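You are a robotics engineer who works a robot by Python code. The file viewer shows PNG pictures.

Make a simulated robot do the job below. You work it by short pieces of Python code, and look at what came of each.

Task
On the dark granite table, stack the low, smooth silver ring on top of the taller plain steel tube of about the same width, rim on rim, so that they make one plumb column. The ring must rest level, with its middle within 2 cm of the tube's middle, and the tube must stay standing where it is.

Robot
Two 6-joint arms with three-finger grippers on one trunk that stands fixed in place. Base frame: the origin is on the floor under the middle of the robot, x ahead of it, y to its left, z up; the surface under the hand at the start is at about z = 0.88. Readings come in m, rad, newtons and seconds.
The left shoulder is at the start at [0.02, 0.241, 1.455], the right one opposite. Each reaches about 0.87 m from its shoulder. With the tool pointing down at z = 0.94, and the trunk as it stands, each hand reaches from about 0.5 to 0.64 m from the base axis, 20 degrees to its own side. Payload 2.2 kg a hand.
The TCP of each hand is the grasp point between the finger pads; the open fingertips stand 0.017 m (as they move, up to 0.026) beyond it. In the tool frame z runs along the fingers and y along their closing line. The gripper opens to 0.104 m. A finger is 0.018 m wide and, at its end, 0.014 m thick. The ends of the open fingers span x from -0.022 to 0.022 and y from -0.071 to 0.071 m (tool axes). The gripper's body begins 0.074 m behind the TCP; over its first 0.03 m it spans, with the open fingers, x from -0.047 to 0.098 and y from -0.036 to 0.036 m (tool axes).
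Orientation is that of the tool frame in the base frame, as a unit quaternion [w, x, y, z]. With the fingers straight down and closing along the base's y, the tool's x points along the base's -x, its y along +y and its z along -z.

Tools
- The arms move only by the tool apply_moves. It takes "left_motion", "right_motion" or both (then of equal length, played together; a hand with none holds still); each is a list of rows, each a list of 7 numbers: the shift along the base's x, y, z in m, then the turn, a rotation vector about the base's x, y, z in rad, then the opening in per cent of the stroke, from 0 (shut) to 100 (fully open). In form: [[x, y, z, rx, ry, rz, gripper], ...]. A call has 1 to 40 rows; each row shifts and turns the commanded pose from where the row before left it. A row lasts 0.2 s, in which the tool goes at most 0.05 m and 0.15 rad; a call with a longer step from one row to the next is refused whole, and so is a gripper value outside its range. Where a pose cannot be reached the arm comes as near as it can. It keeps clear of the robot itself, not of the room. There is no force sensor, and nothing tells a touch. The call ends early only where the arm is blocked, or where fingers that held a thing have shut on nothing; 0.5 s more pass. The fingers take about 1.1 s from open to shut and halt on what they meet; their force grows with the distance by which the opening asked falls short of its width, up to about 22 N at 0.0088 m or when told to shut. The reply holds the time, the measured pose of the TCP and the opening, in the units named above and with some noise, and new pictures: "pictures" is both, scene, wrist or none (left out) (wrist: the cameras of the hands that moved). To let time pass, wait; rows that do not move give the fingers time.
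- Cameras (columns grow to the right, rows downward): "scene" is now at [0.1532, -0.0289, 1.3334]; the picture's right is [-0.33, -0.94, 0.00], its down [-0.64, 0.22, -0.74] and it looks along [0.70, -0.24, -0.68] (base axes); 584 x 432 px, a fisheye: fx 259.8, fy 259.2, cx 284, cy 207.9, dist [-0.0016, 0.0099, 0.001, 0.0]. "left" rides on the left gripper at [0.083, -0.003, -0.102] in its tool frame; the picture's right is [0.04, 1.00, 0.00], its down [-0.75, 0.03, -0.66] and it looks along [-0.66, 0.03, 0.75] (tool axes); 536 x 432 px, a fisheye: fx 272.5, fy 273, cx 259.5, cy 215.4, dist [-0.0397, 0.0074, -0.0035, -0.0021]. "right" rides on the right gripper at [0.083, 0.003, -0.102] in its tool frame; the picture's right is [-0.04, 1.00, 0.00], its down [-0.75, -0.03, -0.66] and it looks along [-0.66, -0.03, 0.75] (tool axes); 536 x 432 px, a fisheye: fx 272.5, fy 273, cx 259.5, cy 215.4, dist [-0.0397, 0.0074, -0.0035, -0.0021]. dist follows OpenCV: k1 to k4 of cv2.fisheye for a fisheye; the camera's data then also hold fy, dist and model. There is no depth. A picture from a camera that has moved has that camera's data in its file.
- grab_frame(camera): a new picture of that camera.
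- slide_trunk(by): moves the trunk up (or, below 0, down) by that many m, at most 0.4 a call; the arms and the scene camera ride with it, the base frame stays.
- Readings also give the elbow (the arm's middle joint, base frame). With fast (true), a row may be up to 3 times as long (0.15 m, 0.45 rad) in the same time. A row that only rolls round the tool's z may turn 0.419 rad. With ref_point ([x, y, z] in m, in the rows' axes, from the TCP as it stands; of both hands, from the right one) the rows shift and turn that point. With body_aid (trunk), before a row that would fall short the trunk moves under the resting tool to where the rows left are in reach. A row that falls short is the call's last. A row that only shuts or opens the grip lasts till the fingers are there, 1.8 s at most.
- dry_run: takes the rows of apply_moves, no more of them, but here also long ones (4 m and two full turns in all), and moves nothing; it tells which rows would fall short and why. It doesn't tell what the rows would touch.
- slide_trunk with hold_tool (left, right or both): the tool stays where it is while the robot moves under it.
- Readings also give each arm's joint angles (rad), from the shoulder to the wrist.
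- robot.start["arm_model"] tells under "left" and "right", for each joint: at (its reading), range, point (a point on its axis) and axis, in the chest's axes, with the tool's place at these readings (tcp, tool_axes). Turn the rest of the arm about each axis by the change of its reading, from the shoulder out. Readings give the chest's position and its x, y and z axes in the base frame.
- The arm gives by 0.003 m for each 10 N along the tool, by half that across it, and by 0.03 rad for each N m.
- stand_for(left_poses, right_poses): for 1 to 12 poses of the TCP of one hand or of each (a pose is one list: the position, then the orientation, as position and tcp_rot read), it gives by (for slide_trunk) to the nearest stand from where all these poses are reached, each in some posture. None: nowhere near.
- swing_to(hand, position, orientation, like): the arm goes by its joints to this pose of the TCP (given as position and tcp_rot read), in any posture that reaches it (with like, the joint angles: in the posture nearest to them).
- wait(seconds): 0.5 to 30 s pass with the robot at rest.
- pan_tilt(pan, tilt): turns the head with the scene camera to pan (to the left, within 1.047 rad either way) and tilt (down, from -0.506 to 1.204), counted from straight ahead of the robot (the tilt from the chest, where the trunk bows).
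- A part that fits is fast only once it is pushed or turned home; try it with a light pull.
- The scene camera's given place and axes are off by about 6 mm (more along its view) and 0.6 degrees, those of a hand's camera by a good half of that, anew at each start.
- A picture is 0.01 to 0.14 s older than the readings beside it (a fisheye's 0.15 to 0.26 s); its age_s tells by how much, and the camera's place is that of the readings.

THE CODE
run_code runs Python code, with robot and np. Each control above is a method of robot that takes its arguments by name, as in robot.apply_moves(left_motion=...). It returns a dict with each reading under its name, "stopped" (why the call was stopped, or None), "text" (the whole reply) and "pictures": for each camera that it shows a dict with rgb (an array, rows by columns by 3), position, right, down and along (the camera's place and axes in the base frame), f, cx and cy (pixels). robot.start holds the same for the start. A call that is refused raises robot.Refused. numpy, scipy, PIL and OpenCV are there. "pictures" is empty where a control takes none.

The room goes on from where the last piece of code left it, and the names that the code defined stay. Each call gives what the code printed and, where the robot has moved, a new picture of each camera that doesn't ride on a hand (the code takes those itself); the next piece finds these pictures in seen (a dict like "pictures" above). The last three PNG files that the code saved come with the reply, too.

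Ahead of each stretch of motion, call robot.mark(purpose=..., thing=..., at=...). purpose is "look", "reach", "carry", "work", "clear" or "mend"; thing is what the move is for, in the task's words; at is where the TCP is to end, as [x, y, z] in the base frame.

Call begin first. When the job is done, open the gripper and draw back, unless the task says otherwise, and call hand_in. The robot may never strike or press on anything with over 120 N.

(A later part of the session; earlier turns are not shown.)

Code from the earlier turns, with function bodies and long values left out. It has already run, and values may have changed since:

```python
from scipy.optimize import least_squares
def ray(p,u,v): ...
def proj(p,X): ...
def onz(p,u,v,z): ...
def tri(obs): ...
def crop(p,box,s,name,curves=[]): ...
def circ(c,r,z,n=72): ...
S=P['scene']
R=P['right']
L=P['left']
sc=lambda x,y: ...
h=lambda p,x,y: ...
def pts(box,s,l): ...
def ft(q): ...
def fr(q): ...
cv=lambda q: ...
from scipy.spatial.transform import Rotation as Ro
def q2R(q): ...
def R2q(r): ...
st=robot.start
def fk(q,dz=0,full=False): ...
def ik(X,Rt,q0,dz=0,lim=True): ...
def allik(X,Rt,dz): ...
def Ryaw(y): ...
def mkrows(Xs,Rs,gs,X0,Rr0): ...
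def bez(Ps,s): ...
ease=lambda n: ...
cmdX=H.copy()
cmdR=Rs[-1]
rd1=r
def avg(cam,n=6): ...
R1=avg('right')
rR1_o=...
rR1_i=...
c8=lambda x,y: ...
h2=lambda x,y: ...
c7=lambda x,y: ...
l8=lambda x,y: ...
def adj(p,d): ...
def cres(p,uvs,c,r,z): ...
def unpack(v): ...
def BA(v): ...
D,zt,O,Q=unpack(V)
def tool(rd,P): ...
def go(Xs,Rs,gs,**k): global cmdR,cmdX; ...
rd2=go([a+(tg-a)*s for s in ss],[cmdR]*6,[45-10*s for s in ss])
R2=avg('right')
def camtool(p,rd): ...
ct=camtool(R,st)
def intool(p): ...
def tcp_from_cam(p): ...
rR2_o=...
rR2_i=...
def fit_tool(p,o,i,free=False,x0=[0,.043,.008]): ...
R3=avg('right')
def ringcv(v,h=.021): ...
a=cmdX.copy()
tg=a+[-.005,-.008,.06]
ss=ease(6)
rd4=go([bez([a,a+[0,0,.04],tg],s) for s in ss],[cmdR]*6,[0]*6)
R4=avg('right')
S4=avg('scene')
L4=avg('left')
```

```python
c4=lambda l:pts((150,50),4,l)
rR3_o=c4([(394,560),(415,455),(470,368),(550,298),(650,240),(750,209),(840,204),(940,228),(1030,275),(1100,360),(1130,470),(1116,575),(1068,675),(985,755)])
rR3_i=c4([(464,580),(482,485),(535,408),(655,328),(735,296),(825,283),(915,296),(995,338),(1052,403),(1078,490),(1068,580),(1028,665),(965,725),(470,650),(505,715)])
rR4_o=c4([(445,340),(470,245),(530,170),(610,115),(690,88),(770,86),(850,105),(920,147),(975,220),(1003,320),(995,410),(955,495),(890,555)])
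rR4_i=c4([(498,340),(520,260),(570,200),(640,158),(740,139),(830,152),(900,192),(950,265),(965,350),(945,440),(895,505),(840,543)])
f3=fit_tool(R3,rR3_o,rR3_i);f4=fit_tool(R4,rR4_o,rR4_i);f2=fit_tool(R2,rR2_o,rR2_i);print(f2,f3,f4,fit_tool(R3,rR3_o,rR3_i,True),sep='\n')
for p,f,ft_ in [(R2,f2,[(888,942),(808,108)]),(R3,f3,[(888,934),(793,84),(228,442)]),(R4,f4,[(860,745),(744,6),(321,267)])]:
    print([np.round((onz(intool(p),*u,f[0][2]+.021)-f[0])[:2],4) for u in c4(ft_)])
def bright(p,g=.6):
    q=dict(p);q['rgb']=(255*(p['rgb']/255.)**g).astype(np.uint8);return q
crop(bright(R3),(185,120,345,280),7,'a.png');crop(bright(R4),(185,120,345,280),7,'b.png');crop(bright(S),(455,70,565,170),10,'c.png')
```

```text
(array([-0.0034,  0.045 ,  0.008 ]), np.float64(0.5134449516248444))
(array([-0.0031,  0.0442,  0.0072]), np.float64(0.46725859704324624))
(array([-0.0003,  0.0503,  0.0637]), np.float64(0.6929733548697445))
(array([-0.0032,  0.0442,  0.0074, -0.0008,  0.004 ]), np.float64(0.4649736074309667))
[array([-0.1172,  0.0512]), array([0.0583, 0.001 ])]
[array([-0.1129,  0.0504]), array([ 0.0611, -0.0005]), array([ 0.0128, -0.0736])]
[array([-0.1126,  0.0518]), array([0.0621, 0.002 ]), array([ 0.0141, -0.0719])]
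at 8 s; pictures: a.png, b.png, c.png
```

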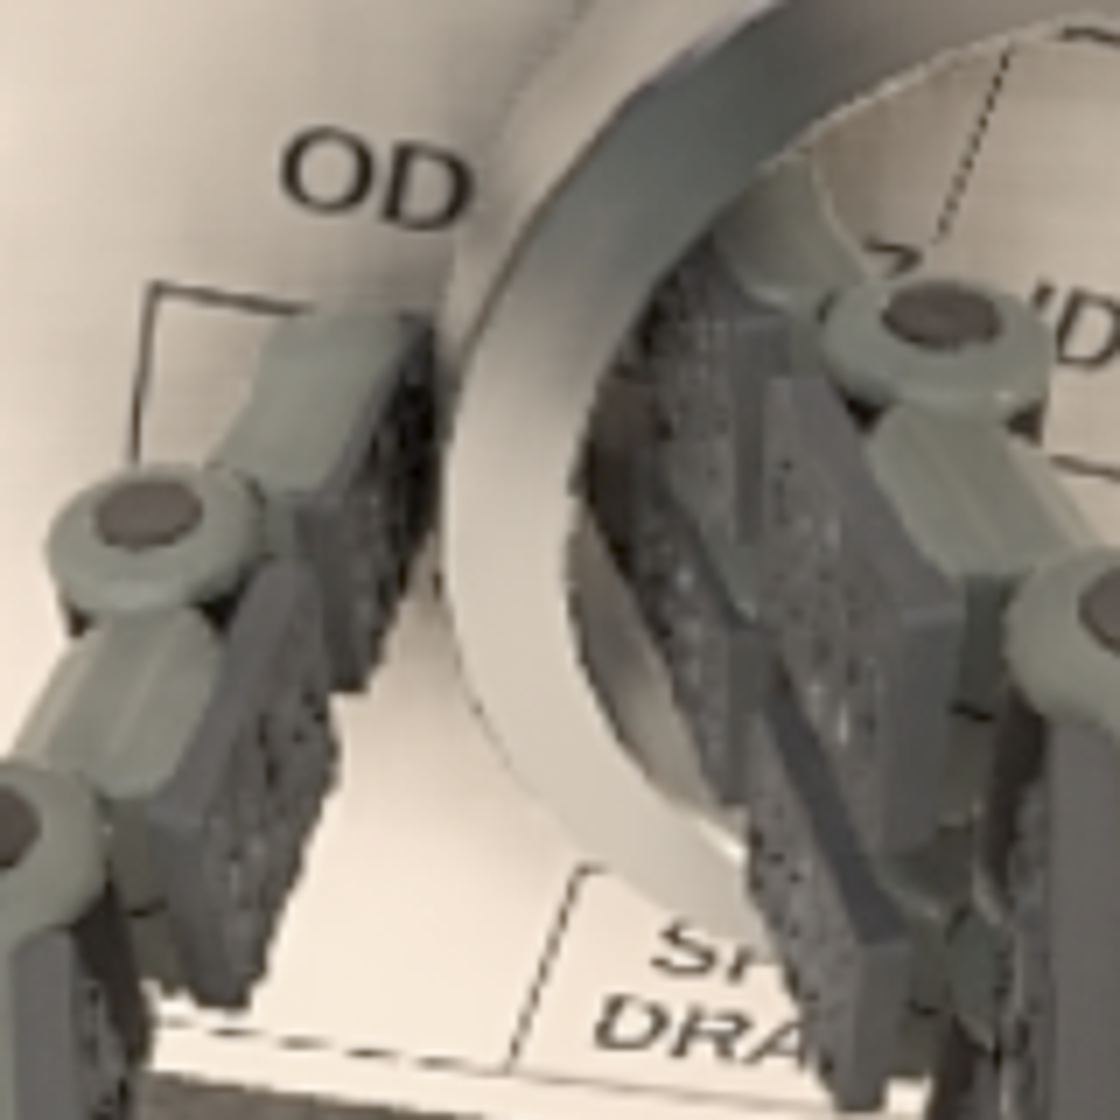

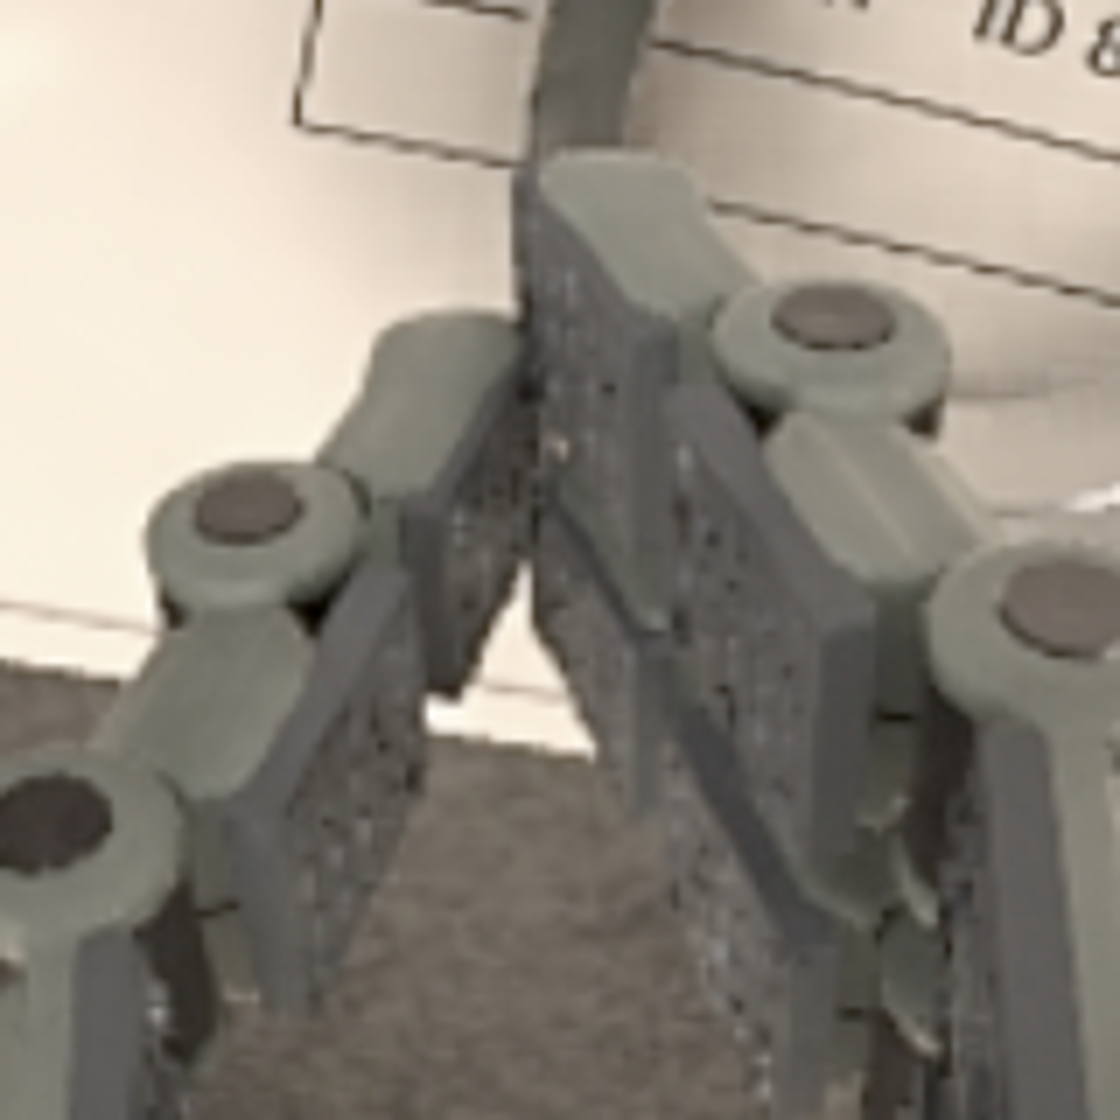

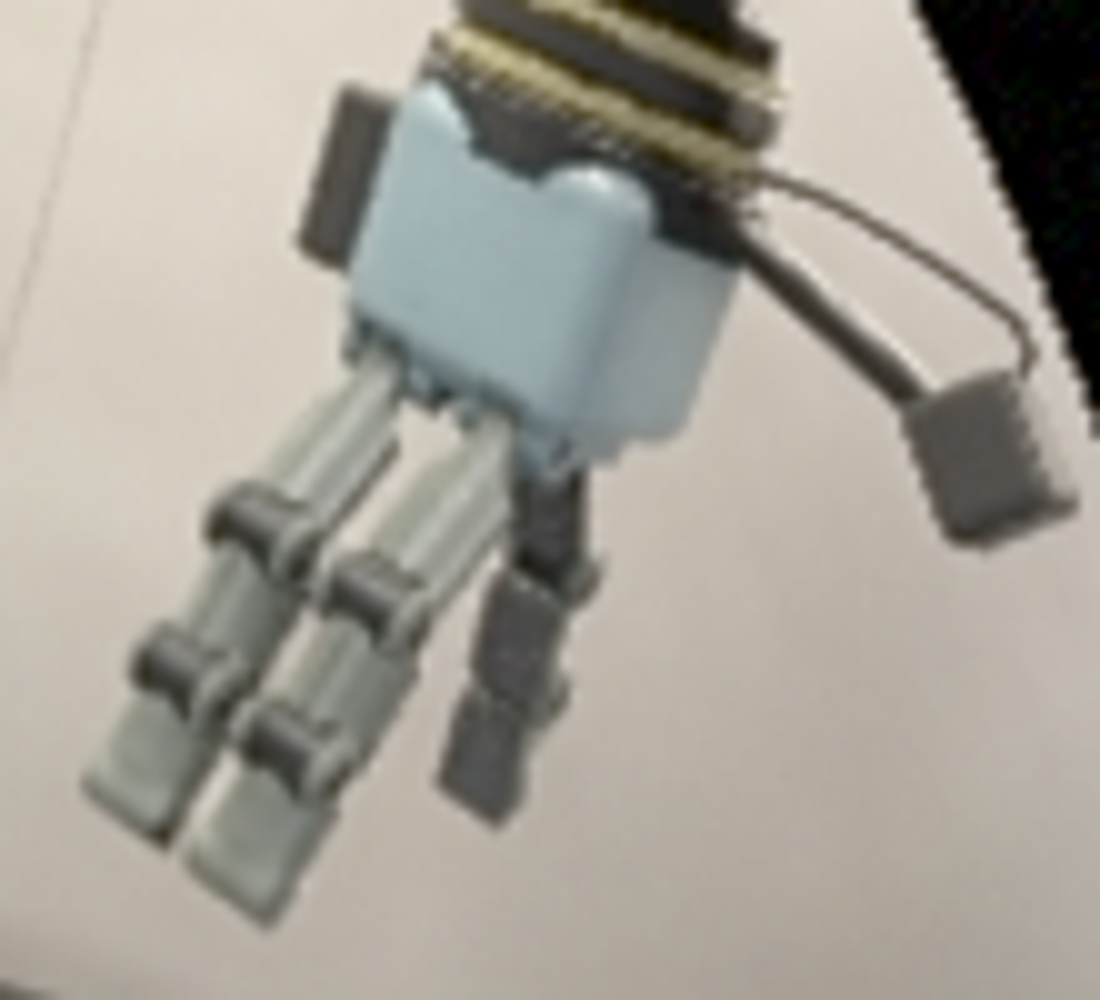

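```python
crop(bright(R),(100,165,190,290),8,'a.png');crop(bright(R),(345,135,440,295),7,'b.png')
La=avg('left',10)
crop(bright(La,.8),(95,150,440,300),4,'c.png')
def raw(p):
    q=dict(p);q['position']=np.array([.083,.003,-.102]);q['right'],q['down'],q['along']=ct[1:];return q
def onx(c,u,x):
    d=ray(c,*u);return c['position']+d*(x-c['position'][0])/d[0]
for c in [raw(R),intool(R)]:
    print('shut thumb',[onx(c,u,.009) for u in pts((185,120),7,[(530,330),(440,520)])])
    print('shut finger',[onx(c,u,.022) for u in pts((185,120),7,[(515,178),(637,345)])])
    print('17 thumb',[onx(c,u,.009) for u in pts((185,120),7,[(432,320),(332,510)])])
print(fit_tool(R3,rR3_o,rR3_i))
```

```text
[0. 0. 0.]
shut thumb [array([0.009 , 0.0002, 0.0227]), array([ 0.009 , -0.0057, -0.0013])]
shut finger [array([ 0.022 , -0.0004,  0.0226]), array([ 0.022 ,  0.0073, -0.0014])]
17 thumb [array([ 0.009 , -0.0073,  0.0248]), array([ 0.009 , -0.013 ,  0.0003])]
shut thumb [array([ 0.009 , -0.0002,  0.0194]), array([ 0.009 , -0.006 , -0.0036])]
shut finger [array([ 0.022 , -0.0007,  0.0183]), array([ 0.022 ,  0.0065, -0.0046])]
17 thumb [array([ 0.009 , -0.0074,  0.0214]), array([ 0.009, -0.013, -0.002])]
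(array([-0.0031,  0.0442,  0.0072]), np.float64(0.46725859704324624))
at 8 s; pictures: a.png, b.png, c.png
```

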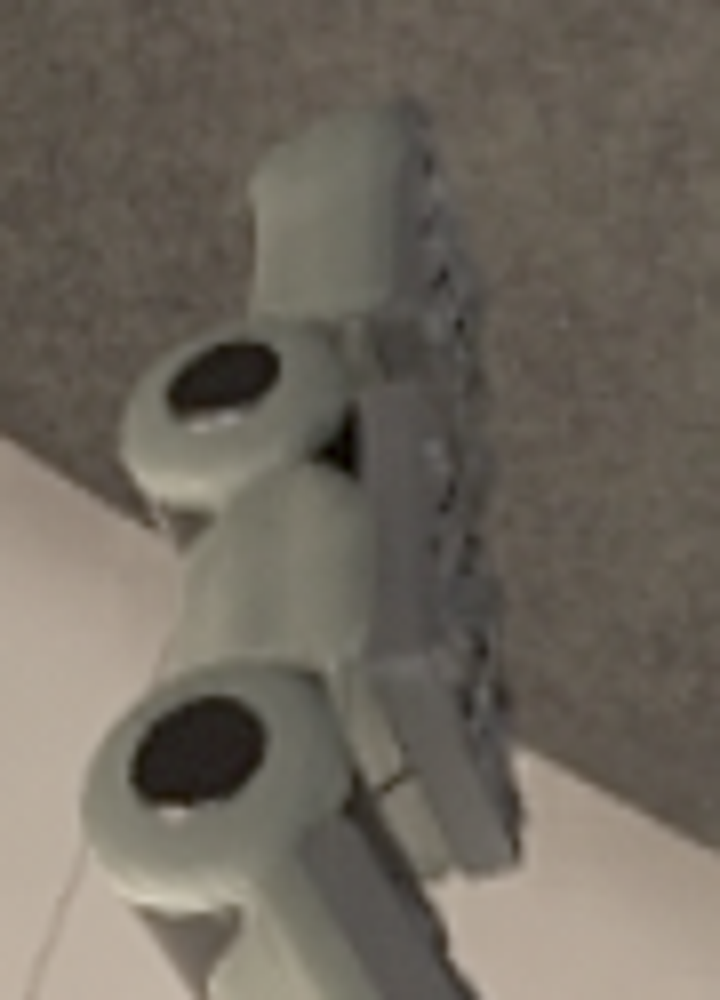

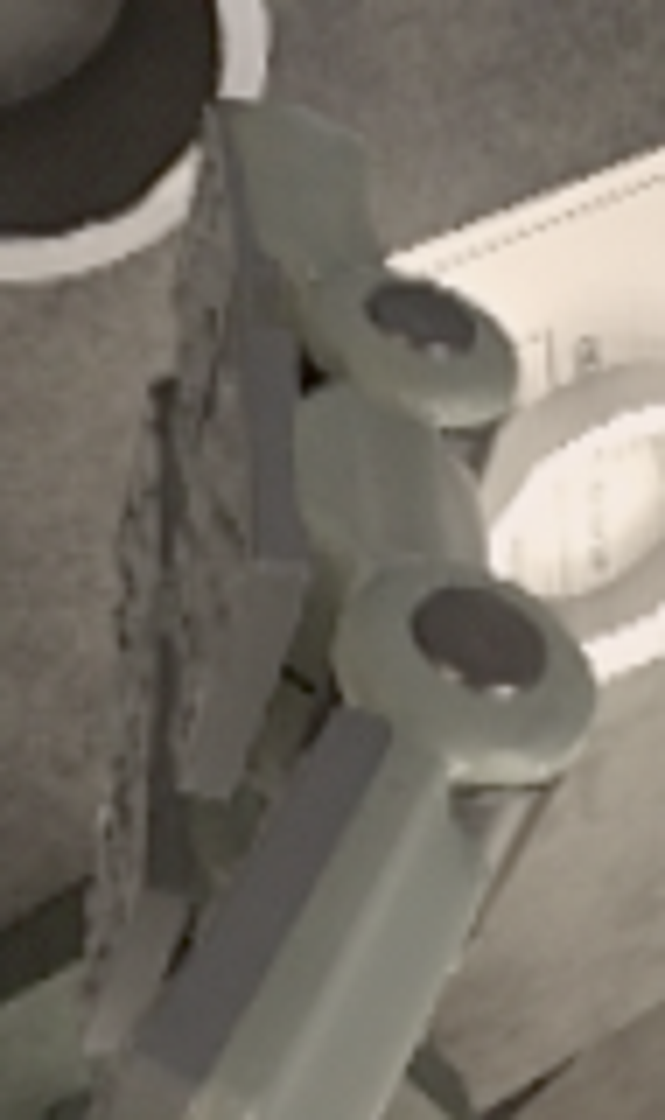

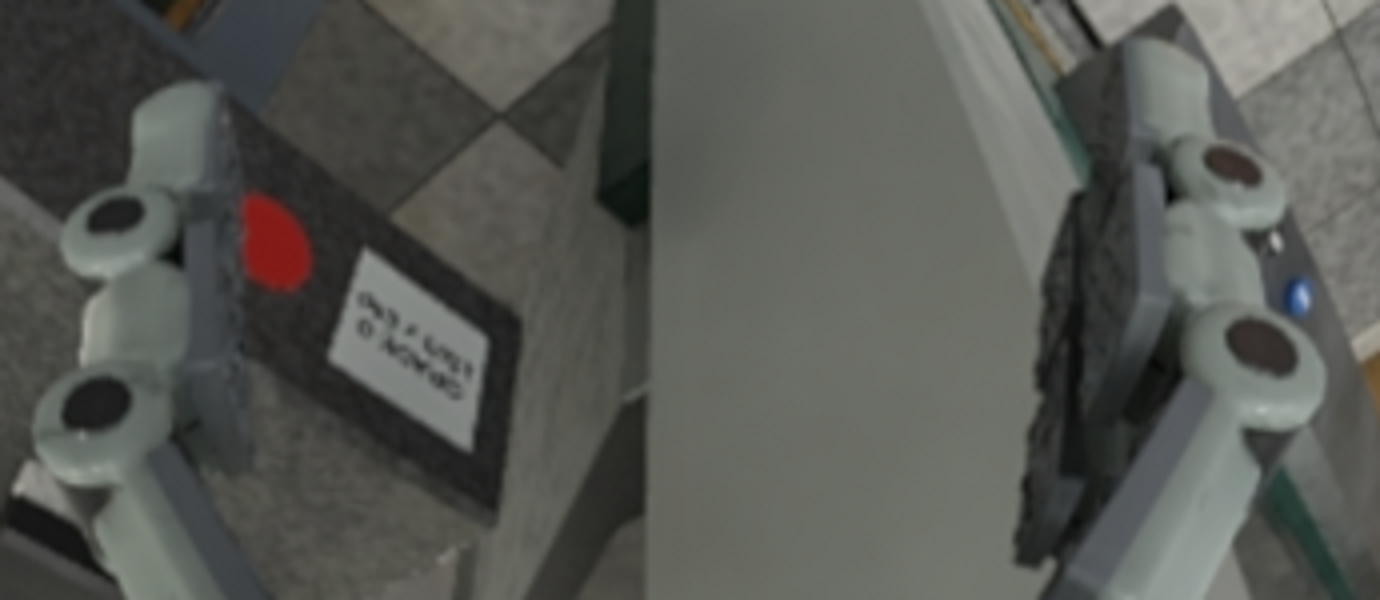

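```python
for c in [raw(R),intool(R)]:
    print('open thumb',[onx(c,u,.009) for u in pts((100,165),8,[(415,100),(428,310),(432,385),(440,650),(250,175)])])
    print('open finger',[onx(c,u,.022) for u in pts((345,135),7,[(207,105),(238,255),(245,330),(255,562),(362,140)])])
    print('47 thumb',[onx(c,u,.009) for u in pts((130,50),4,[(345,465),(312,578)])],'finger',[onx(c,u,.022) for u in pts((130,50),4,[(710,368),(760,460)])])
    print('knuckles thumb',[onx(c,u,.0105) for u in pts((100,165),8,[(223,378),(198,752)])+pts((130,50),4,[(202,585),(130,772)])+pts((185,120),7,[(248,510),(45,825)])])
    print('knuckles finger',[onx(c,u,.0235) for u in pts((345,135),7,[(422,315),(478,638)])+pts((130,50),4,[(868,466),(962,645)])+pts((185,120),7,[(833,318),(1070,603)])])
Dr=D['r'].copy();D['r']=np.zeros(6)
for a in [(R1,rR1_o,rR1_i),(R2,rR2_o,rR2_i),(R3,rR3_o,rR3_i),(R4,rR4_o,rR4_i)]: print(fit_tool(*a),fit_tool(*a,True))
D['r']=Dr
```

```text
open thumb [array([ 0.009 , -0.0604,  0.0187]), array([ 0.009 , -0.0513, -0.0054]), array([ 0.009 , -0.0487, -0.0124]), array([ 0.009 , -0.0419, -0.0331]), array([ 0.009 , -0.0707,  0.0109])]
open finger [array([0.022 , 0.0598, 0.0176]), array([ 0.022 ,  0.0541, -0.0037]), array([ 0.022 ,  0.0513, -0.0123]), array([ 0.022 ,  0.0441, -0.0334]), array([0.022 , 0.0713, 0.013 ])]
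47 thumb [array([ 0.009 , -0.0241,  0.0258]), array([ 0.009 , -0.0246, -0.0002])] finger [array([0.022 , 0.025 , 0.0255]), array([0.022 , 0.0271, 0.0016])]
knuckles thumb [array([ 0.0105, -0.0623, -0.0128]), array([ 0.0105, -0.0526, -0.0414]), array([ 0.0105, -0.0375, -0.0025]), array([ 0.0105, -0.0382, -0.0327]), array([ 0.0105, -0.0183, -0.0014]), array([ 0.0105, -0.0266, -0.0301])]
knuckles finger [array([ 0.0235,  0.0637, -0.0126]), array([ 0.0235,  0.0539, -0.0414]), array([ 0.0235,  0.0386, -0.0022]), array([ 0.0235,  0.0395, -0.0327]), array([ 0.0235,  0.0194, -0.0012]), array([ 0.0235,  0.0279, -0.0295])]
open thumb [array([ 0.009 , -0.0585,  0.0158]), array([ 0.009 , -0.0498, -0.0074]), array([ 0.009 , -0.0473, -0.0142]), array([ 0.009 , -0.0408, -0.034 ]), array([ 0.009 , -0.0684,  0.0083])]
open finger [array([0.022 , 0.0566, 0.0133]), array([ 0.022 ,  0.0511, -0.0068]), array([ 0.022 ,  0.0485, -0.015 ]), array([ 0.022 ,  0.0416, -0.0351]), array([0.022 , 0.0675, 0.009 ])]
47 thumb [array([ 0.009 , -0.0236,  0.0225]), array([ 0.009 , -0.0241, -0.0025])] finger [array([0.022 , 0.0234, 0.0209]), array([ 0.022 ,  0.0254, -0.0018])]
knuckles thumb [array([ 0.0105, -0.0603, -0.0146]), array([ 0.0105, -0.0511, -0.0421]), array([ 0.0105, -0.0365, -0.0048]), array([ 0.0105, -0.0372, -0.0338]), array([ 0.0105, -0.018 , -0.0037]), array([ 0.0105, -0.0261, -0.0312])]
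knuckles finger [array([ 0.0235,  0.0601, -0.0155]), array([ 0.0235,  0.0509, -0.0428]), array([ 0.0235,  0.0363, -0.0056]), array([ 0.0235,  0.0372, -0.0346]), array([ 0.0235,  0.0181, -0.0045]), array([ 0.0235,  0.0262, -0.0314])]
(array([0.0028, 0.0461, 0.0642]), np.float64(0.5976289306425528)) (array([ 0.0021,  0.0461,  0.0661, -0.0309,  0.0462]), np.float64(0.33004652045268057))
(array([-0.0005,  0.0456,  0.0065]), np.float64(0.5103006148787763)) (array([-0.0006,  0.0455,  0.0069,  0.0079,  0.0139]), np.float64(0.48626892730142446))
(array([-0.0002,  0.0447,  0.0057]), np.float64(0.4659885773561687)) (array([-0.0003,  0.0447,  0.0059,  0.0002,  0.003 ]), np.float64(0.46497361445803137))
(array([0.0027, 0.0508, 0.0623]), np.float64(0.6888571242028085)) (array([ 0.0021,  0.0516,  0.0652, -0.0317,  0.0302]), np.float64(0.6213513026910037))
at 8 s; pictures: none, as the robot has not moved
```

```python
D['r']=np.zeros(6)
cmdX=np.array([.5651,-.2007,.9642]);cmdR=Ryaw(-50)
RC=cmdX+cmdR.apply([.0022,.0514,0]);print(RC)
print('blue button',tri([(S,68,270),h(L,838,447)]) if callable(h) else None,'box corner',tri([(S,93,304),(L,389,151)]))
q=np.array(rd4['right_joint angles'])
for X,dz in [([RC[0],RC[1],.967],0),([RC[0],RC[1],.901],-.06),([RC[0],RC[1],.96],-.06),([.52,-.28,.99],-.06),([.438,-.395,.985],-.06),([.438,-.395,.96],-.06),([.438,-.395,1.01],-.06),([.46,-.44,1.06],-.06),([.42,-.5,1.07],-.06)]:
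    q,e=ik(np.array(X),cmdR.as_matrix(),q,dz,False);print(X,dz,np.round(q,2),round(e,4))
print(robot.dry_run(right_motion=[[float(RC[0]-cmdX[0]),float(RC[1]-cmdX[1]),.003,0,0,0,100],[0,0,-.008,0,0,0,100]])['text'])
```

```text
[ 0.6031 -0.166   0.9642]
blue button (array([1.0418, 0.8999, 0.3855]), [array([-1.1,  0.1]), array([-1.5, -0.2])]) box corner (array([0.6483, 0.5235, 0.6002]), [array([-1.2,  0.8]), array([-2.2,  0.8])])
[np.float64(0.6030605516350052), np.float64(-0.1659754190872501), 0.967] 0 [ 0.84 -0.12  0.    0.6  -0.08 -1.44  0.97] 0.0
[np.float64(0.6030605516350052), np.float64(-0.1659754190872501), 0.901] -0.06 [ 0.85 -0.12  0.    0.56 -0.08 -1.41  0.98] 0.0
[np.float64(0.6030605516350052), np.float64(-0.1659754190872501), 0.96] -0.06 [ 0.81 -0.13  0.    0.83 -0.09 -1.64  0.96] 0.0
[0.52, -0.28, 0.99] -0.06 [ 0.52  0.1   0.    1.44  0.09 -1.95  0.86] 0.0
[0.438, -0.395, 0.985] -0.06 [ 0.28  0.47  0.    1.68  0.49 -1.94  0.92] 0.0
[0.438, -0.395, 0.96] -0.06 [ 0.26  0.45  0.    1.63  0.46 -1.88  0.9 ] 0.0
[0.438, -0.395, 1.01] -0.06 [ 0.3   0.49  0.    1.72  0.52 -2.    0.95] 0.0
[0.46, -0.44, 1.06] -0.06 [ 0.43  0.6   0.    1.63  0.61 -2.05  0.91] 0.0
[0.42, -0.5, 1.07] -0.06 [ 0.3   0.86  0.    1.67  0.88 -1.93  0.95] 0.0
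every row is in reach
at 8 s; pictures: scene
```

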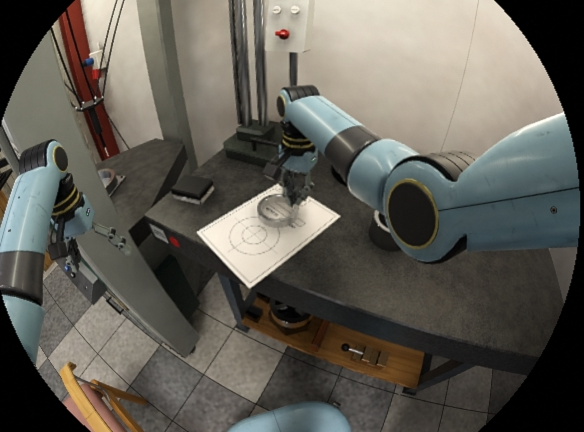

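```python
robot.mark(purpose='mend',thing='low smooth silver ring',at=[float(RC[0]),float(RC[1]),0.901])
a=cmdX.copy();tg=np.array([RC[0],RC[1],.9635]);ss=ease(6)
rd5=go([a+(tg-a)*s for s in ss],[cmdR]*6,[20,40,60,80,100,100])
R5=avg('right');print(tcp_from_cam(R5)[0])
crop(intool(R5),(110,30,440,270),4,'a.png',ringcv([0,0,.064]))
```

```text
None 10.3 [0.603, -0.1652, 0.9645] [0.003, 0.423, 0.906, -0.001] 0.1036 [0.838, -0.126, 0.0, 0.595, -0.091, -1.433, 0.979] cmd [ 0.6031 -0.166   0.9635]
[0. 0. 0.]
[ 0.6019 -0.1649  0.9636]
at 10 s; pictures: scene, a.png
```

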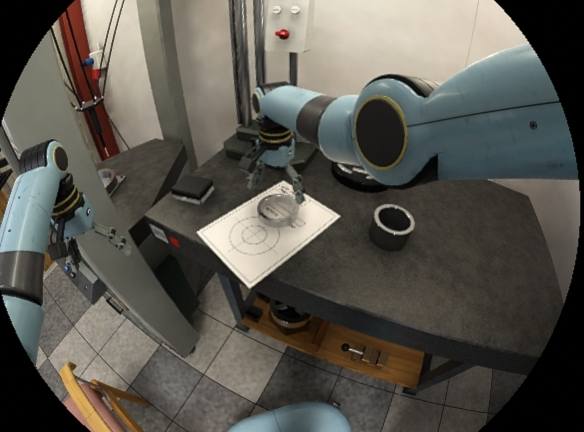

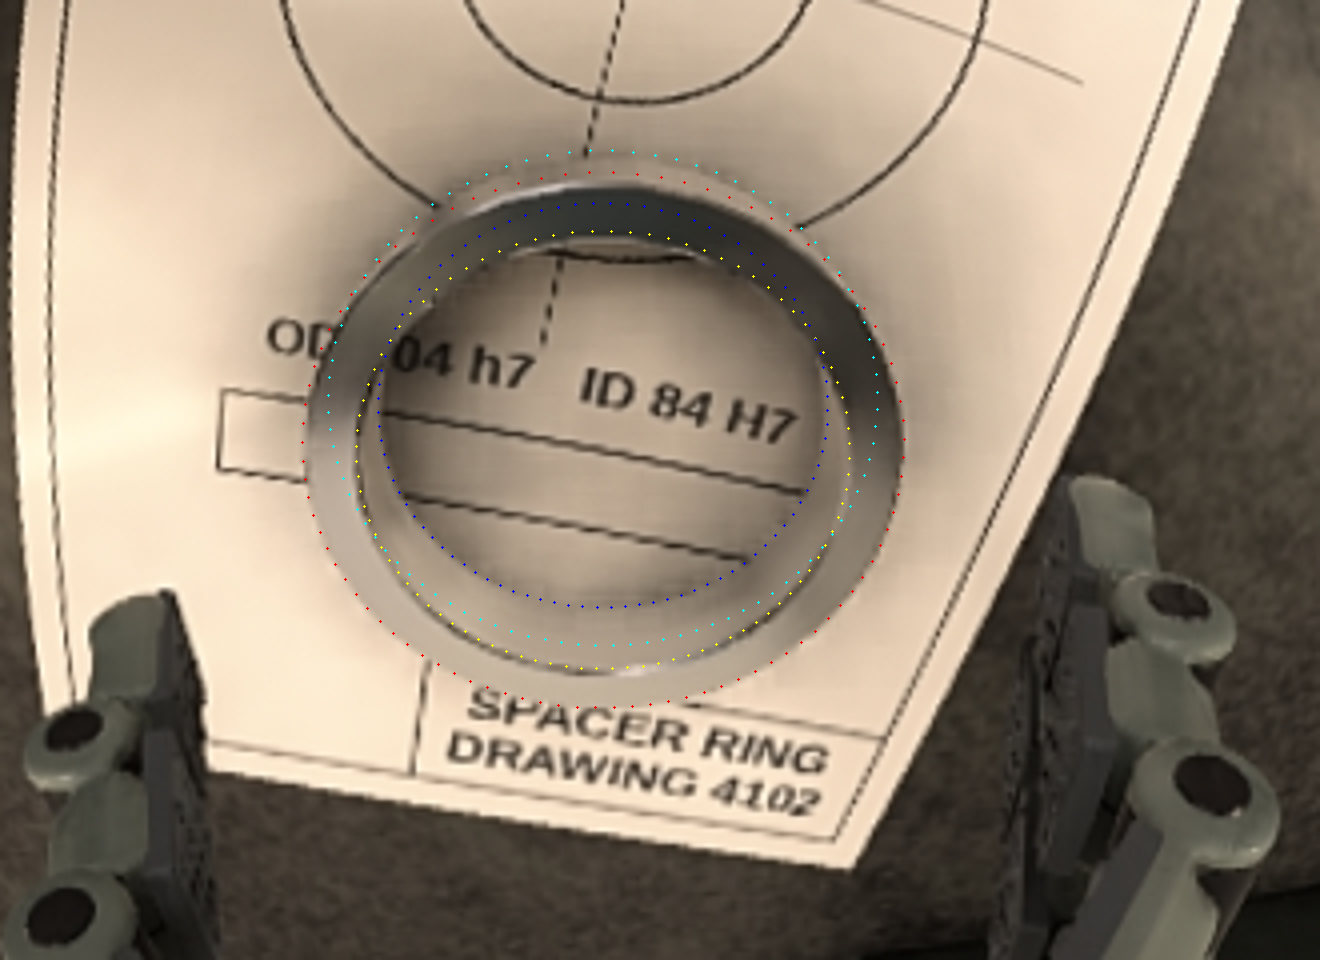

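```python
rd6=robot.slide_trunk(by=-0.06);print(rd6['text'])
cmdX=cmdX+[0,0,-.06]
R6=avg('right');print(tcp_from_cam(R6)[0])
crop(intool(R6),(100,50,440,300),4,'a.png',ringcv([-.001,0,.0045]))
```

```text
time_s: 11.6
left_position: [0.5011, 0.2425, 0.9282]
left_tcp_rot: [0.0, -0.001, 1.0, 0.0]
left_gripper_width: 0.1041
left_joint angles: [0.415, 0.0, 0.0, 1.408, 0.0, -1.817, 0.0]
left_elbow: [0.184, 0.242, 1.0926]
right_position: [0.6034, -0.1649, 0.9038]
right_tcp_rot: [0.003, 0.423, 0.906, -0.001]
right_gripper_width: 0.1036
right_joint angles: [0.84, -0.124, 0.0, 0.599, -0.091, -1.433, 0.977]
right_elbow: [0.2953, -0.2005, 1.1899]
trunk travel left (down, up): [-0.587, 0.155]
chest position: [0.0014, 0.0, 1.394]
chest axes: [[1.0, 0.0, -0.0058], [0.0, 1.0, 0.0], [0.0058, 0.0, 1.0]]
head pan, tilt: [-0.335, 0.744]
[0. 0. 0.]
[ 0.6027 -0.1668  0.905 ]
at 12 s; pictures: scene, a.png
```

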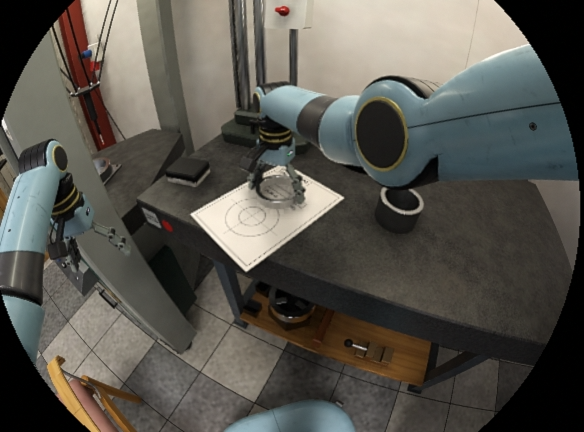

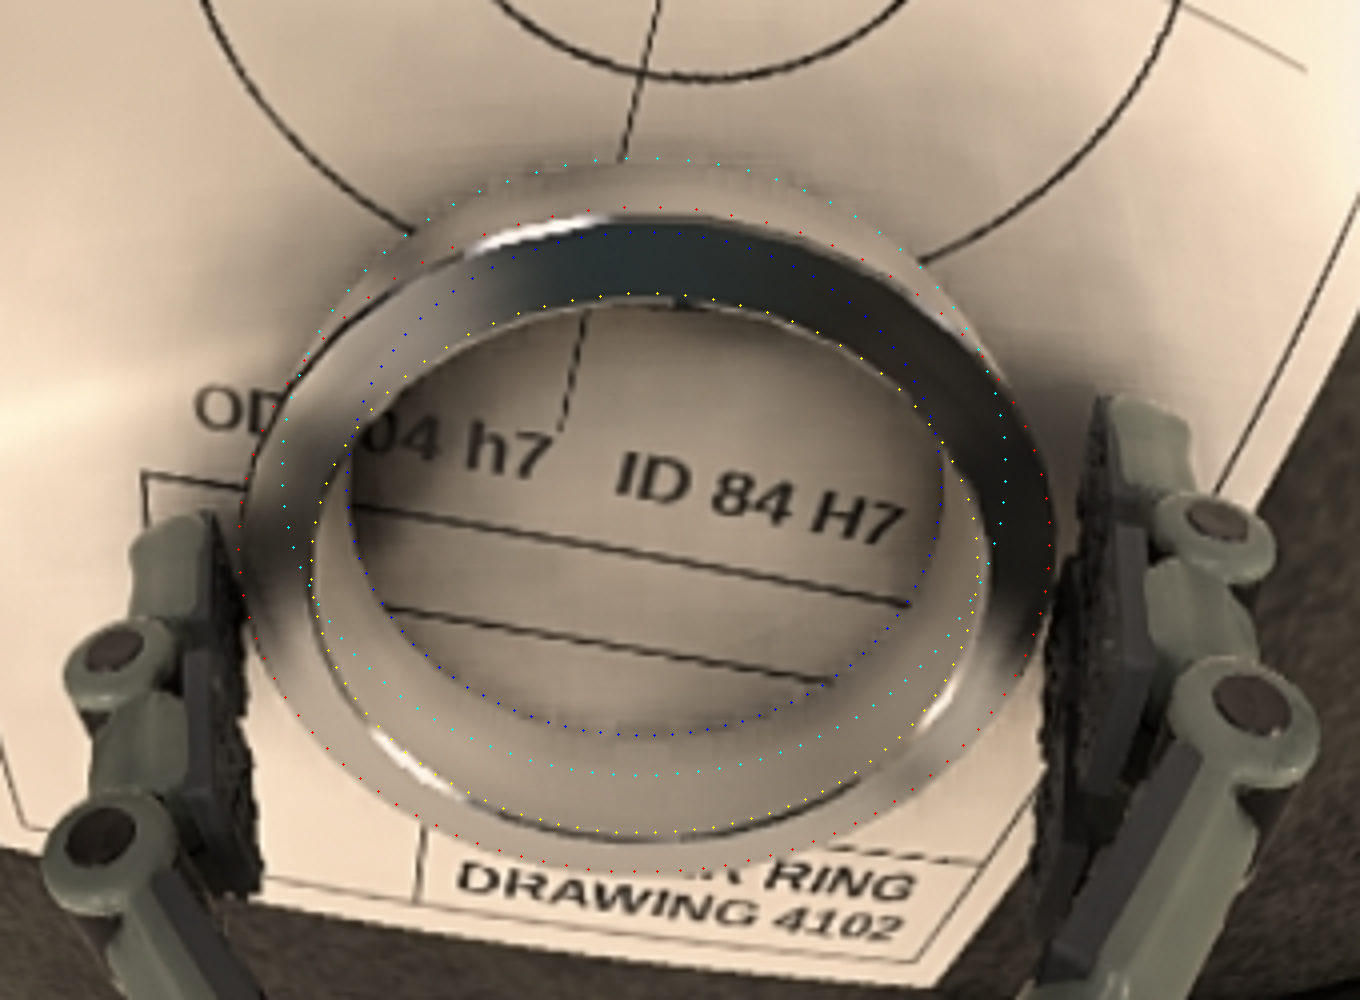

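```python
tg=cmdX+cmdR.apply([-.0015,0,.0045])
rd7=go([(cmdX+tg)/2,tg,tg,tg,tg],[cmdR]*5,[100,100,0,0,0])
R7=avg('right');print(tcp_from_cam(R7)[0])
crop(intool(R7),(100,50,440,300),4,'a.png',ringcv([0,0,0]))
```

```text
None 13.3 [0.6049, -0.1658, 0.8985] [0.003, 0.423, 0.906, -0.002] 0.1019 [0.857, -0.12, 0.0, 0.548, -0.087, -1.401, 0.979] cmd [ 0.604  -0.1671  0.899 ]
[0. 0. 0.]
[ 0.6044 -0.1677  0.899 ]
at 13 s; pictures: scene, a.png
```

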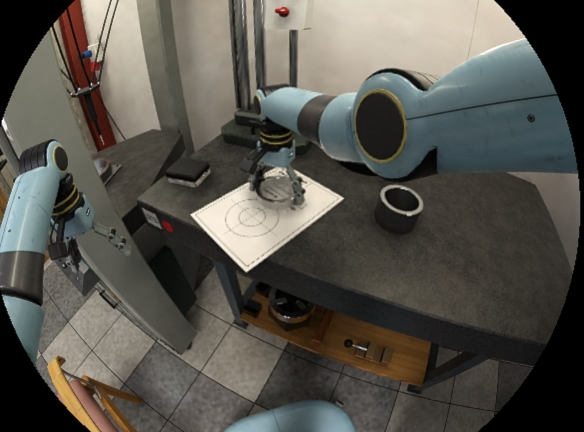

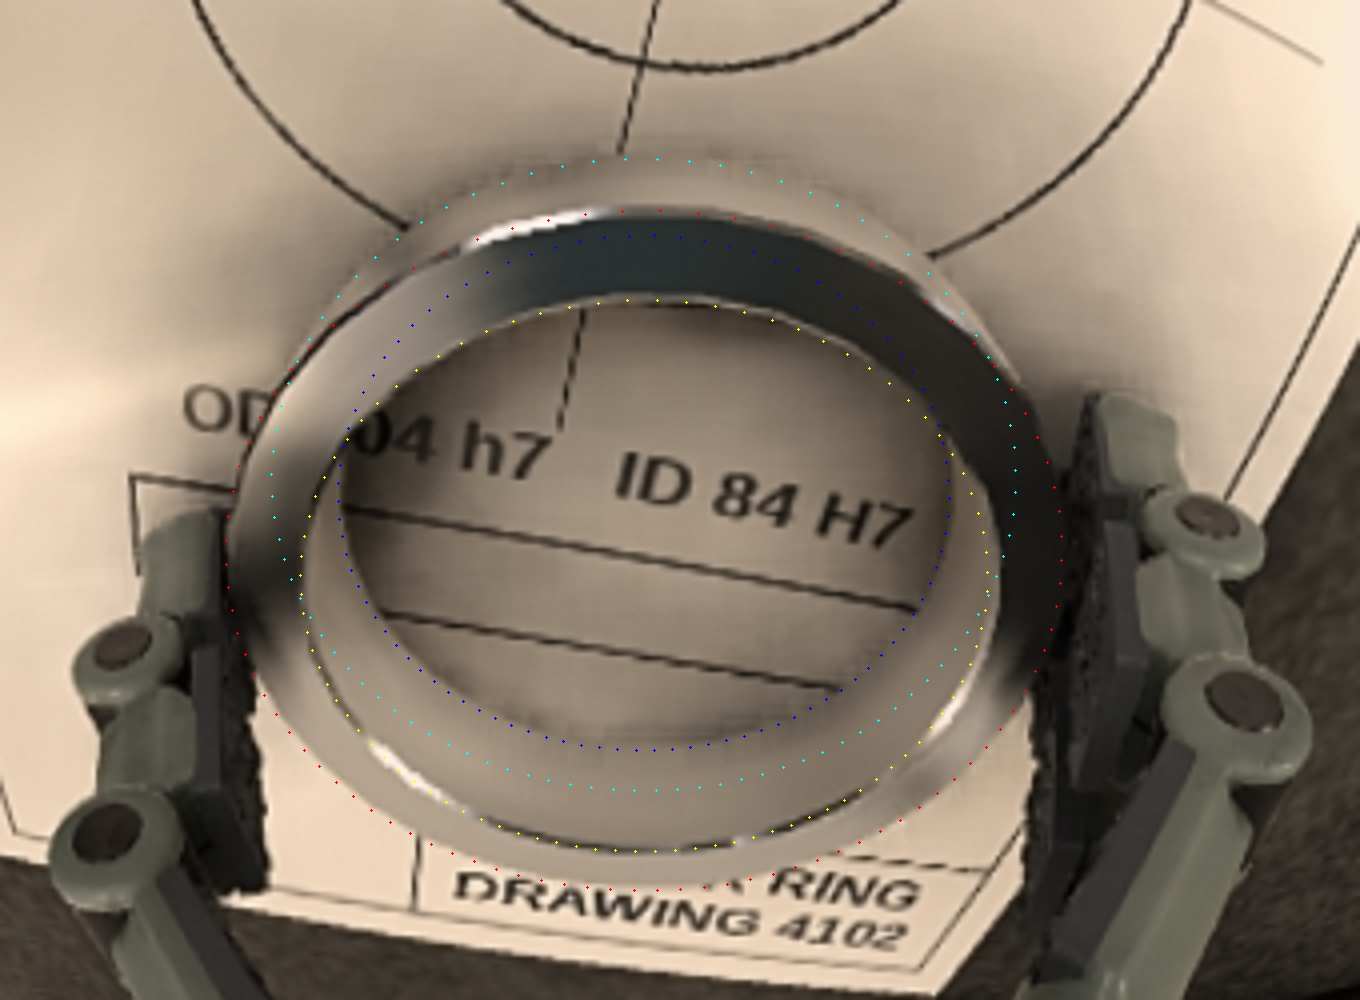

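```python
robot.mark(purpose='carry',thing='low smooth silver ring',at=[0.438,-0.395,0.958])
a=cmdX.copy();ss=ease(3)
rd8=go([a+np.array([0,0,.012])*s for s in ss],[cmdR]*3,[0]*3)
R8=avg('right',2);print(tcp_from_cam(R8)[0])
crop(intool(R8),(100,50,440,300),4,'a.png',ringcv([0,0,0]))
```

```text
None 14.5 [0.6042, -0.1663, 0.9095] [0.002, 0.422, 0.906, 0.0] 0.0973 [0.838, -0.122, 0.0, 0.621, -0.086, -1.454, 0.974] cmd [ 0.604  -0.1671  0.911 ]
[0. 0. 0.]
[ 0.6043 -0.1681  0.9102]
at 15 s; pictures: scene, a.png
```

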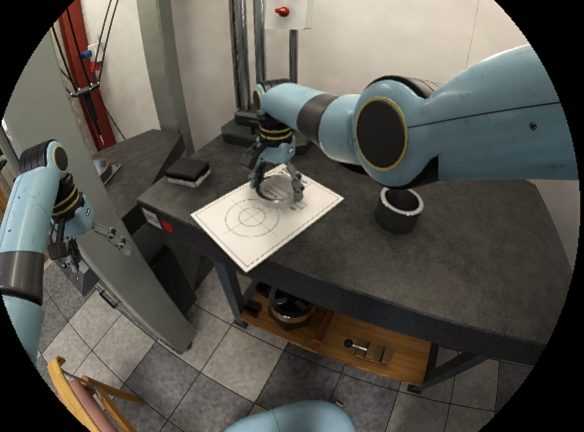

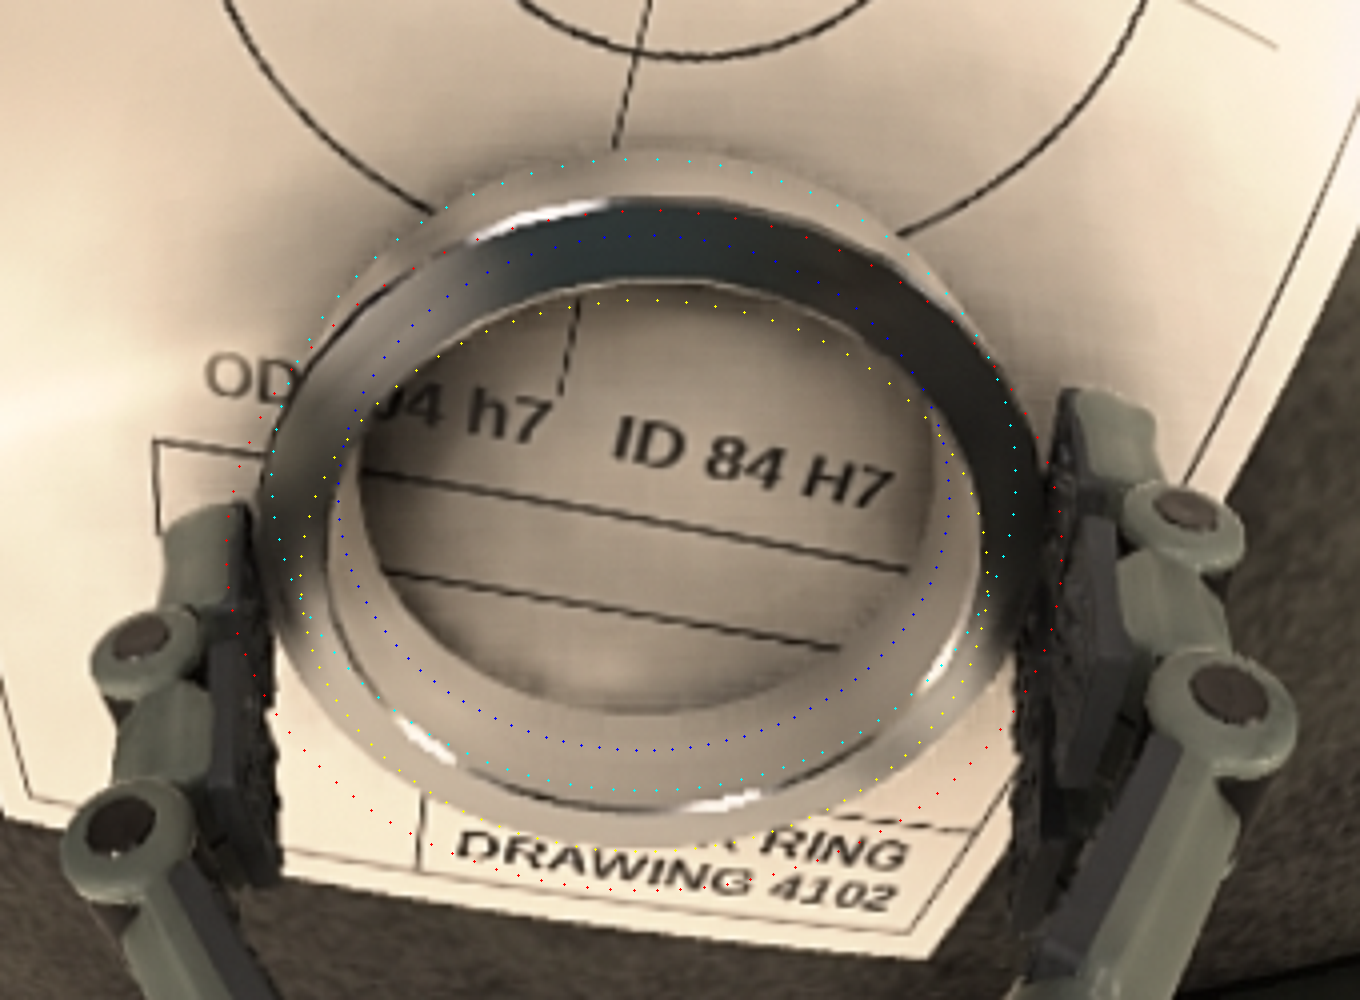

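```python
a=cmdX.copy();c=a+cmdR.apply([.0005,.002,0]);top=np.r_[c[:2],.935];tg=np.r_[c[:2],.9085]
robot.mark(purpose='mend',thing='low smooth silver ring',at=list(map(float,tg)))
Xs=[a]+[a+(top-a)*s for s in ease(3)]+[top]
rd9=go(Xs,[cmdR]*5,[100,100,100,100,34])
assert rd9['stopped'] is None and rd9['right_gripper_width']<.04
rd9=go([top+(tg-top)*s for s in ease(4)],[cmdR]*4,[34]*4)
R9=avg('right',2);print(tcp_from_cam(R9)[0])
crop(intool(R9),(100,50,440,300),4,'a.png',ringcv([0,0,0.009]))
```

```text
None 16.8 [0.6055, -0.1663, 0.9355] [0.002, 0.422, 0.906, 0.0] 0.0356 [0.817, -0.129, 0.0, 0.74, -0.091, -1.552, 0.967] cmd [ 0.6052 -0.1655  0.935 ]
None 18.2 [0.6059, -0.1648, 0.9097] [0.001, 0.422, 0.906, 0.0] 0.0356 [0.846, -0.124, 0.0, 0.6, -0.086, -1.443, 0.976] cmd [ 0.6052 -0.1655  0.9085]
[0. 0. 0.]
[ 0.6052 -0.1667  0.9091]
at 18 s; pictures: scene, a.png
```

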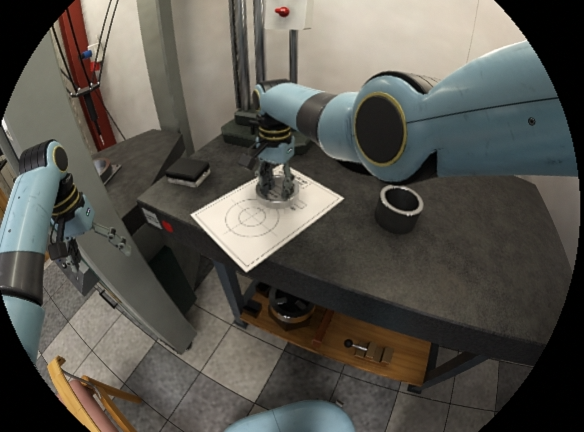

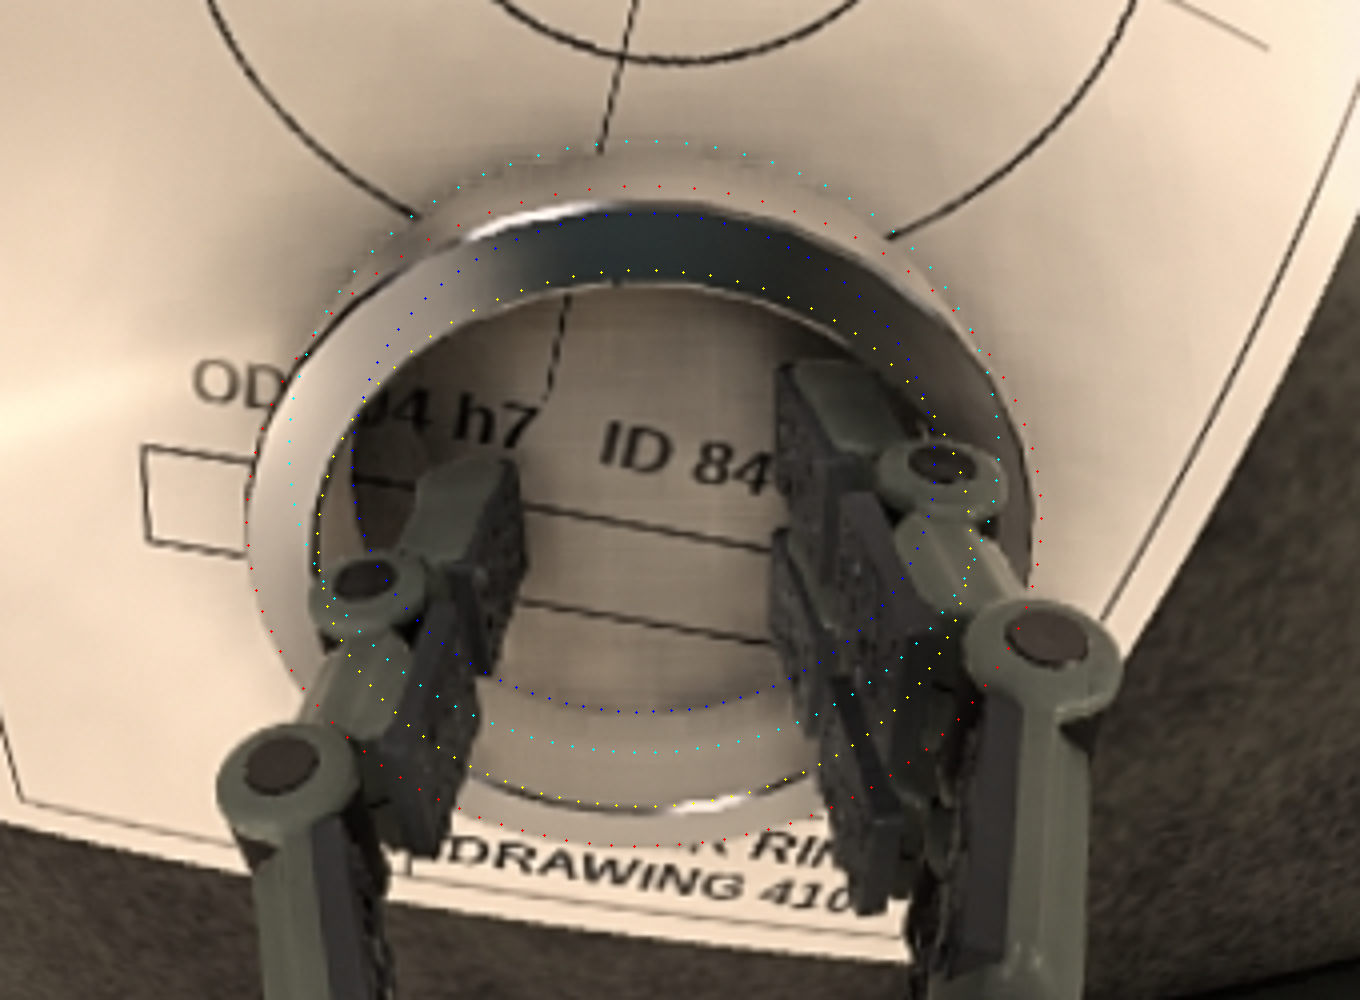

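```python
tg=cmdX+cmdR.apply([-.001,-.003,.001])
rd10=go([tg]*3,[cmdR]*3,[45,80,80])
R10=avg('right',2);print(tcp_from_cam(R10)[0])
crop(intool(R10),(100,50,440,300),4,'a.png',ringcv([0,.002,0.009]))
```

```text
None 19.8 [0.6035, -0.1682, 0.9075] [0.001, 0.423, 0.906, -0.002] 0.0854 [0.834, -0.12, 0.0, 0.621, -0.086, -1.452, 0.97] cmd [ 0.6036 -0.1682  0.9075]
[0. 0. 0.]
[ 0.6036 -0.1682  0.9075]
at 20 s; pictures: scene, a.png
```

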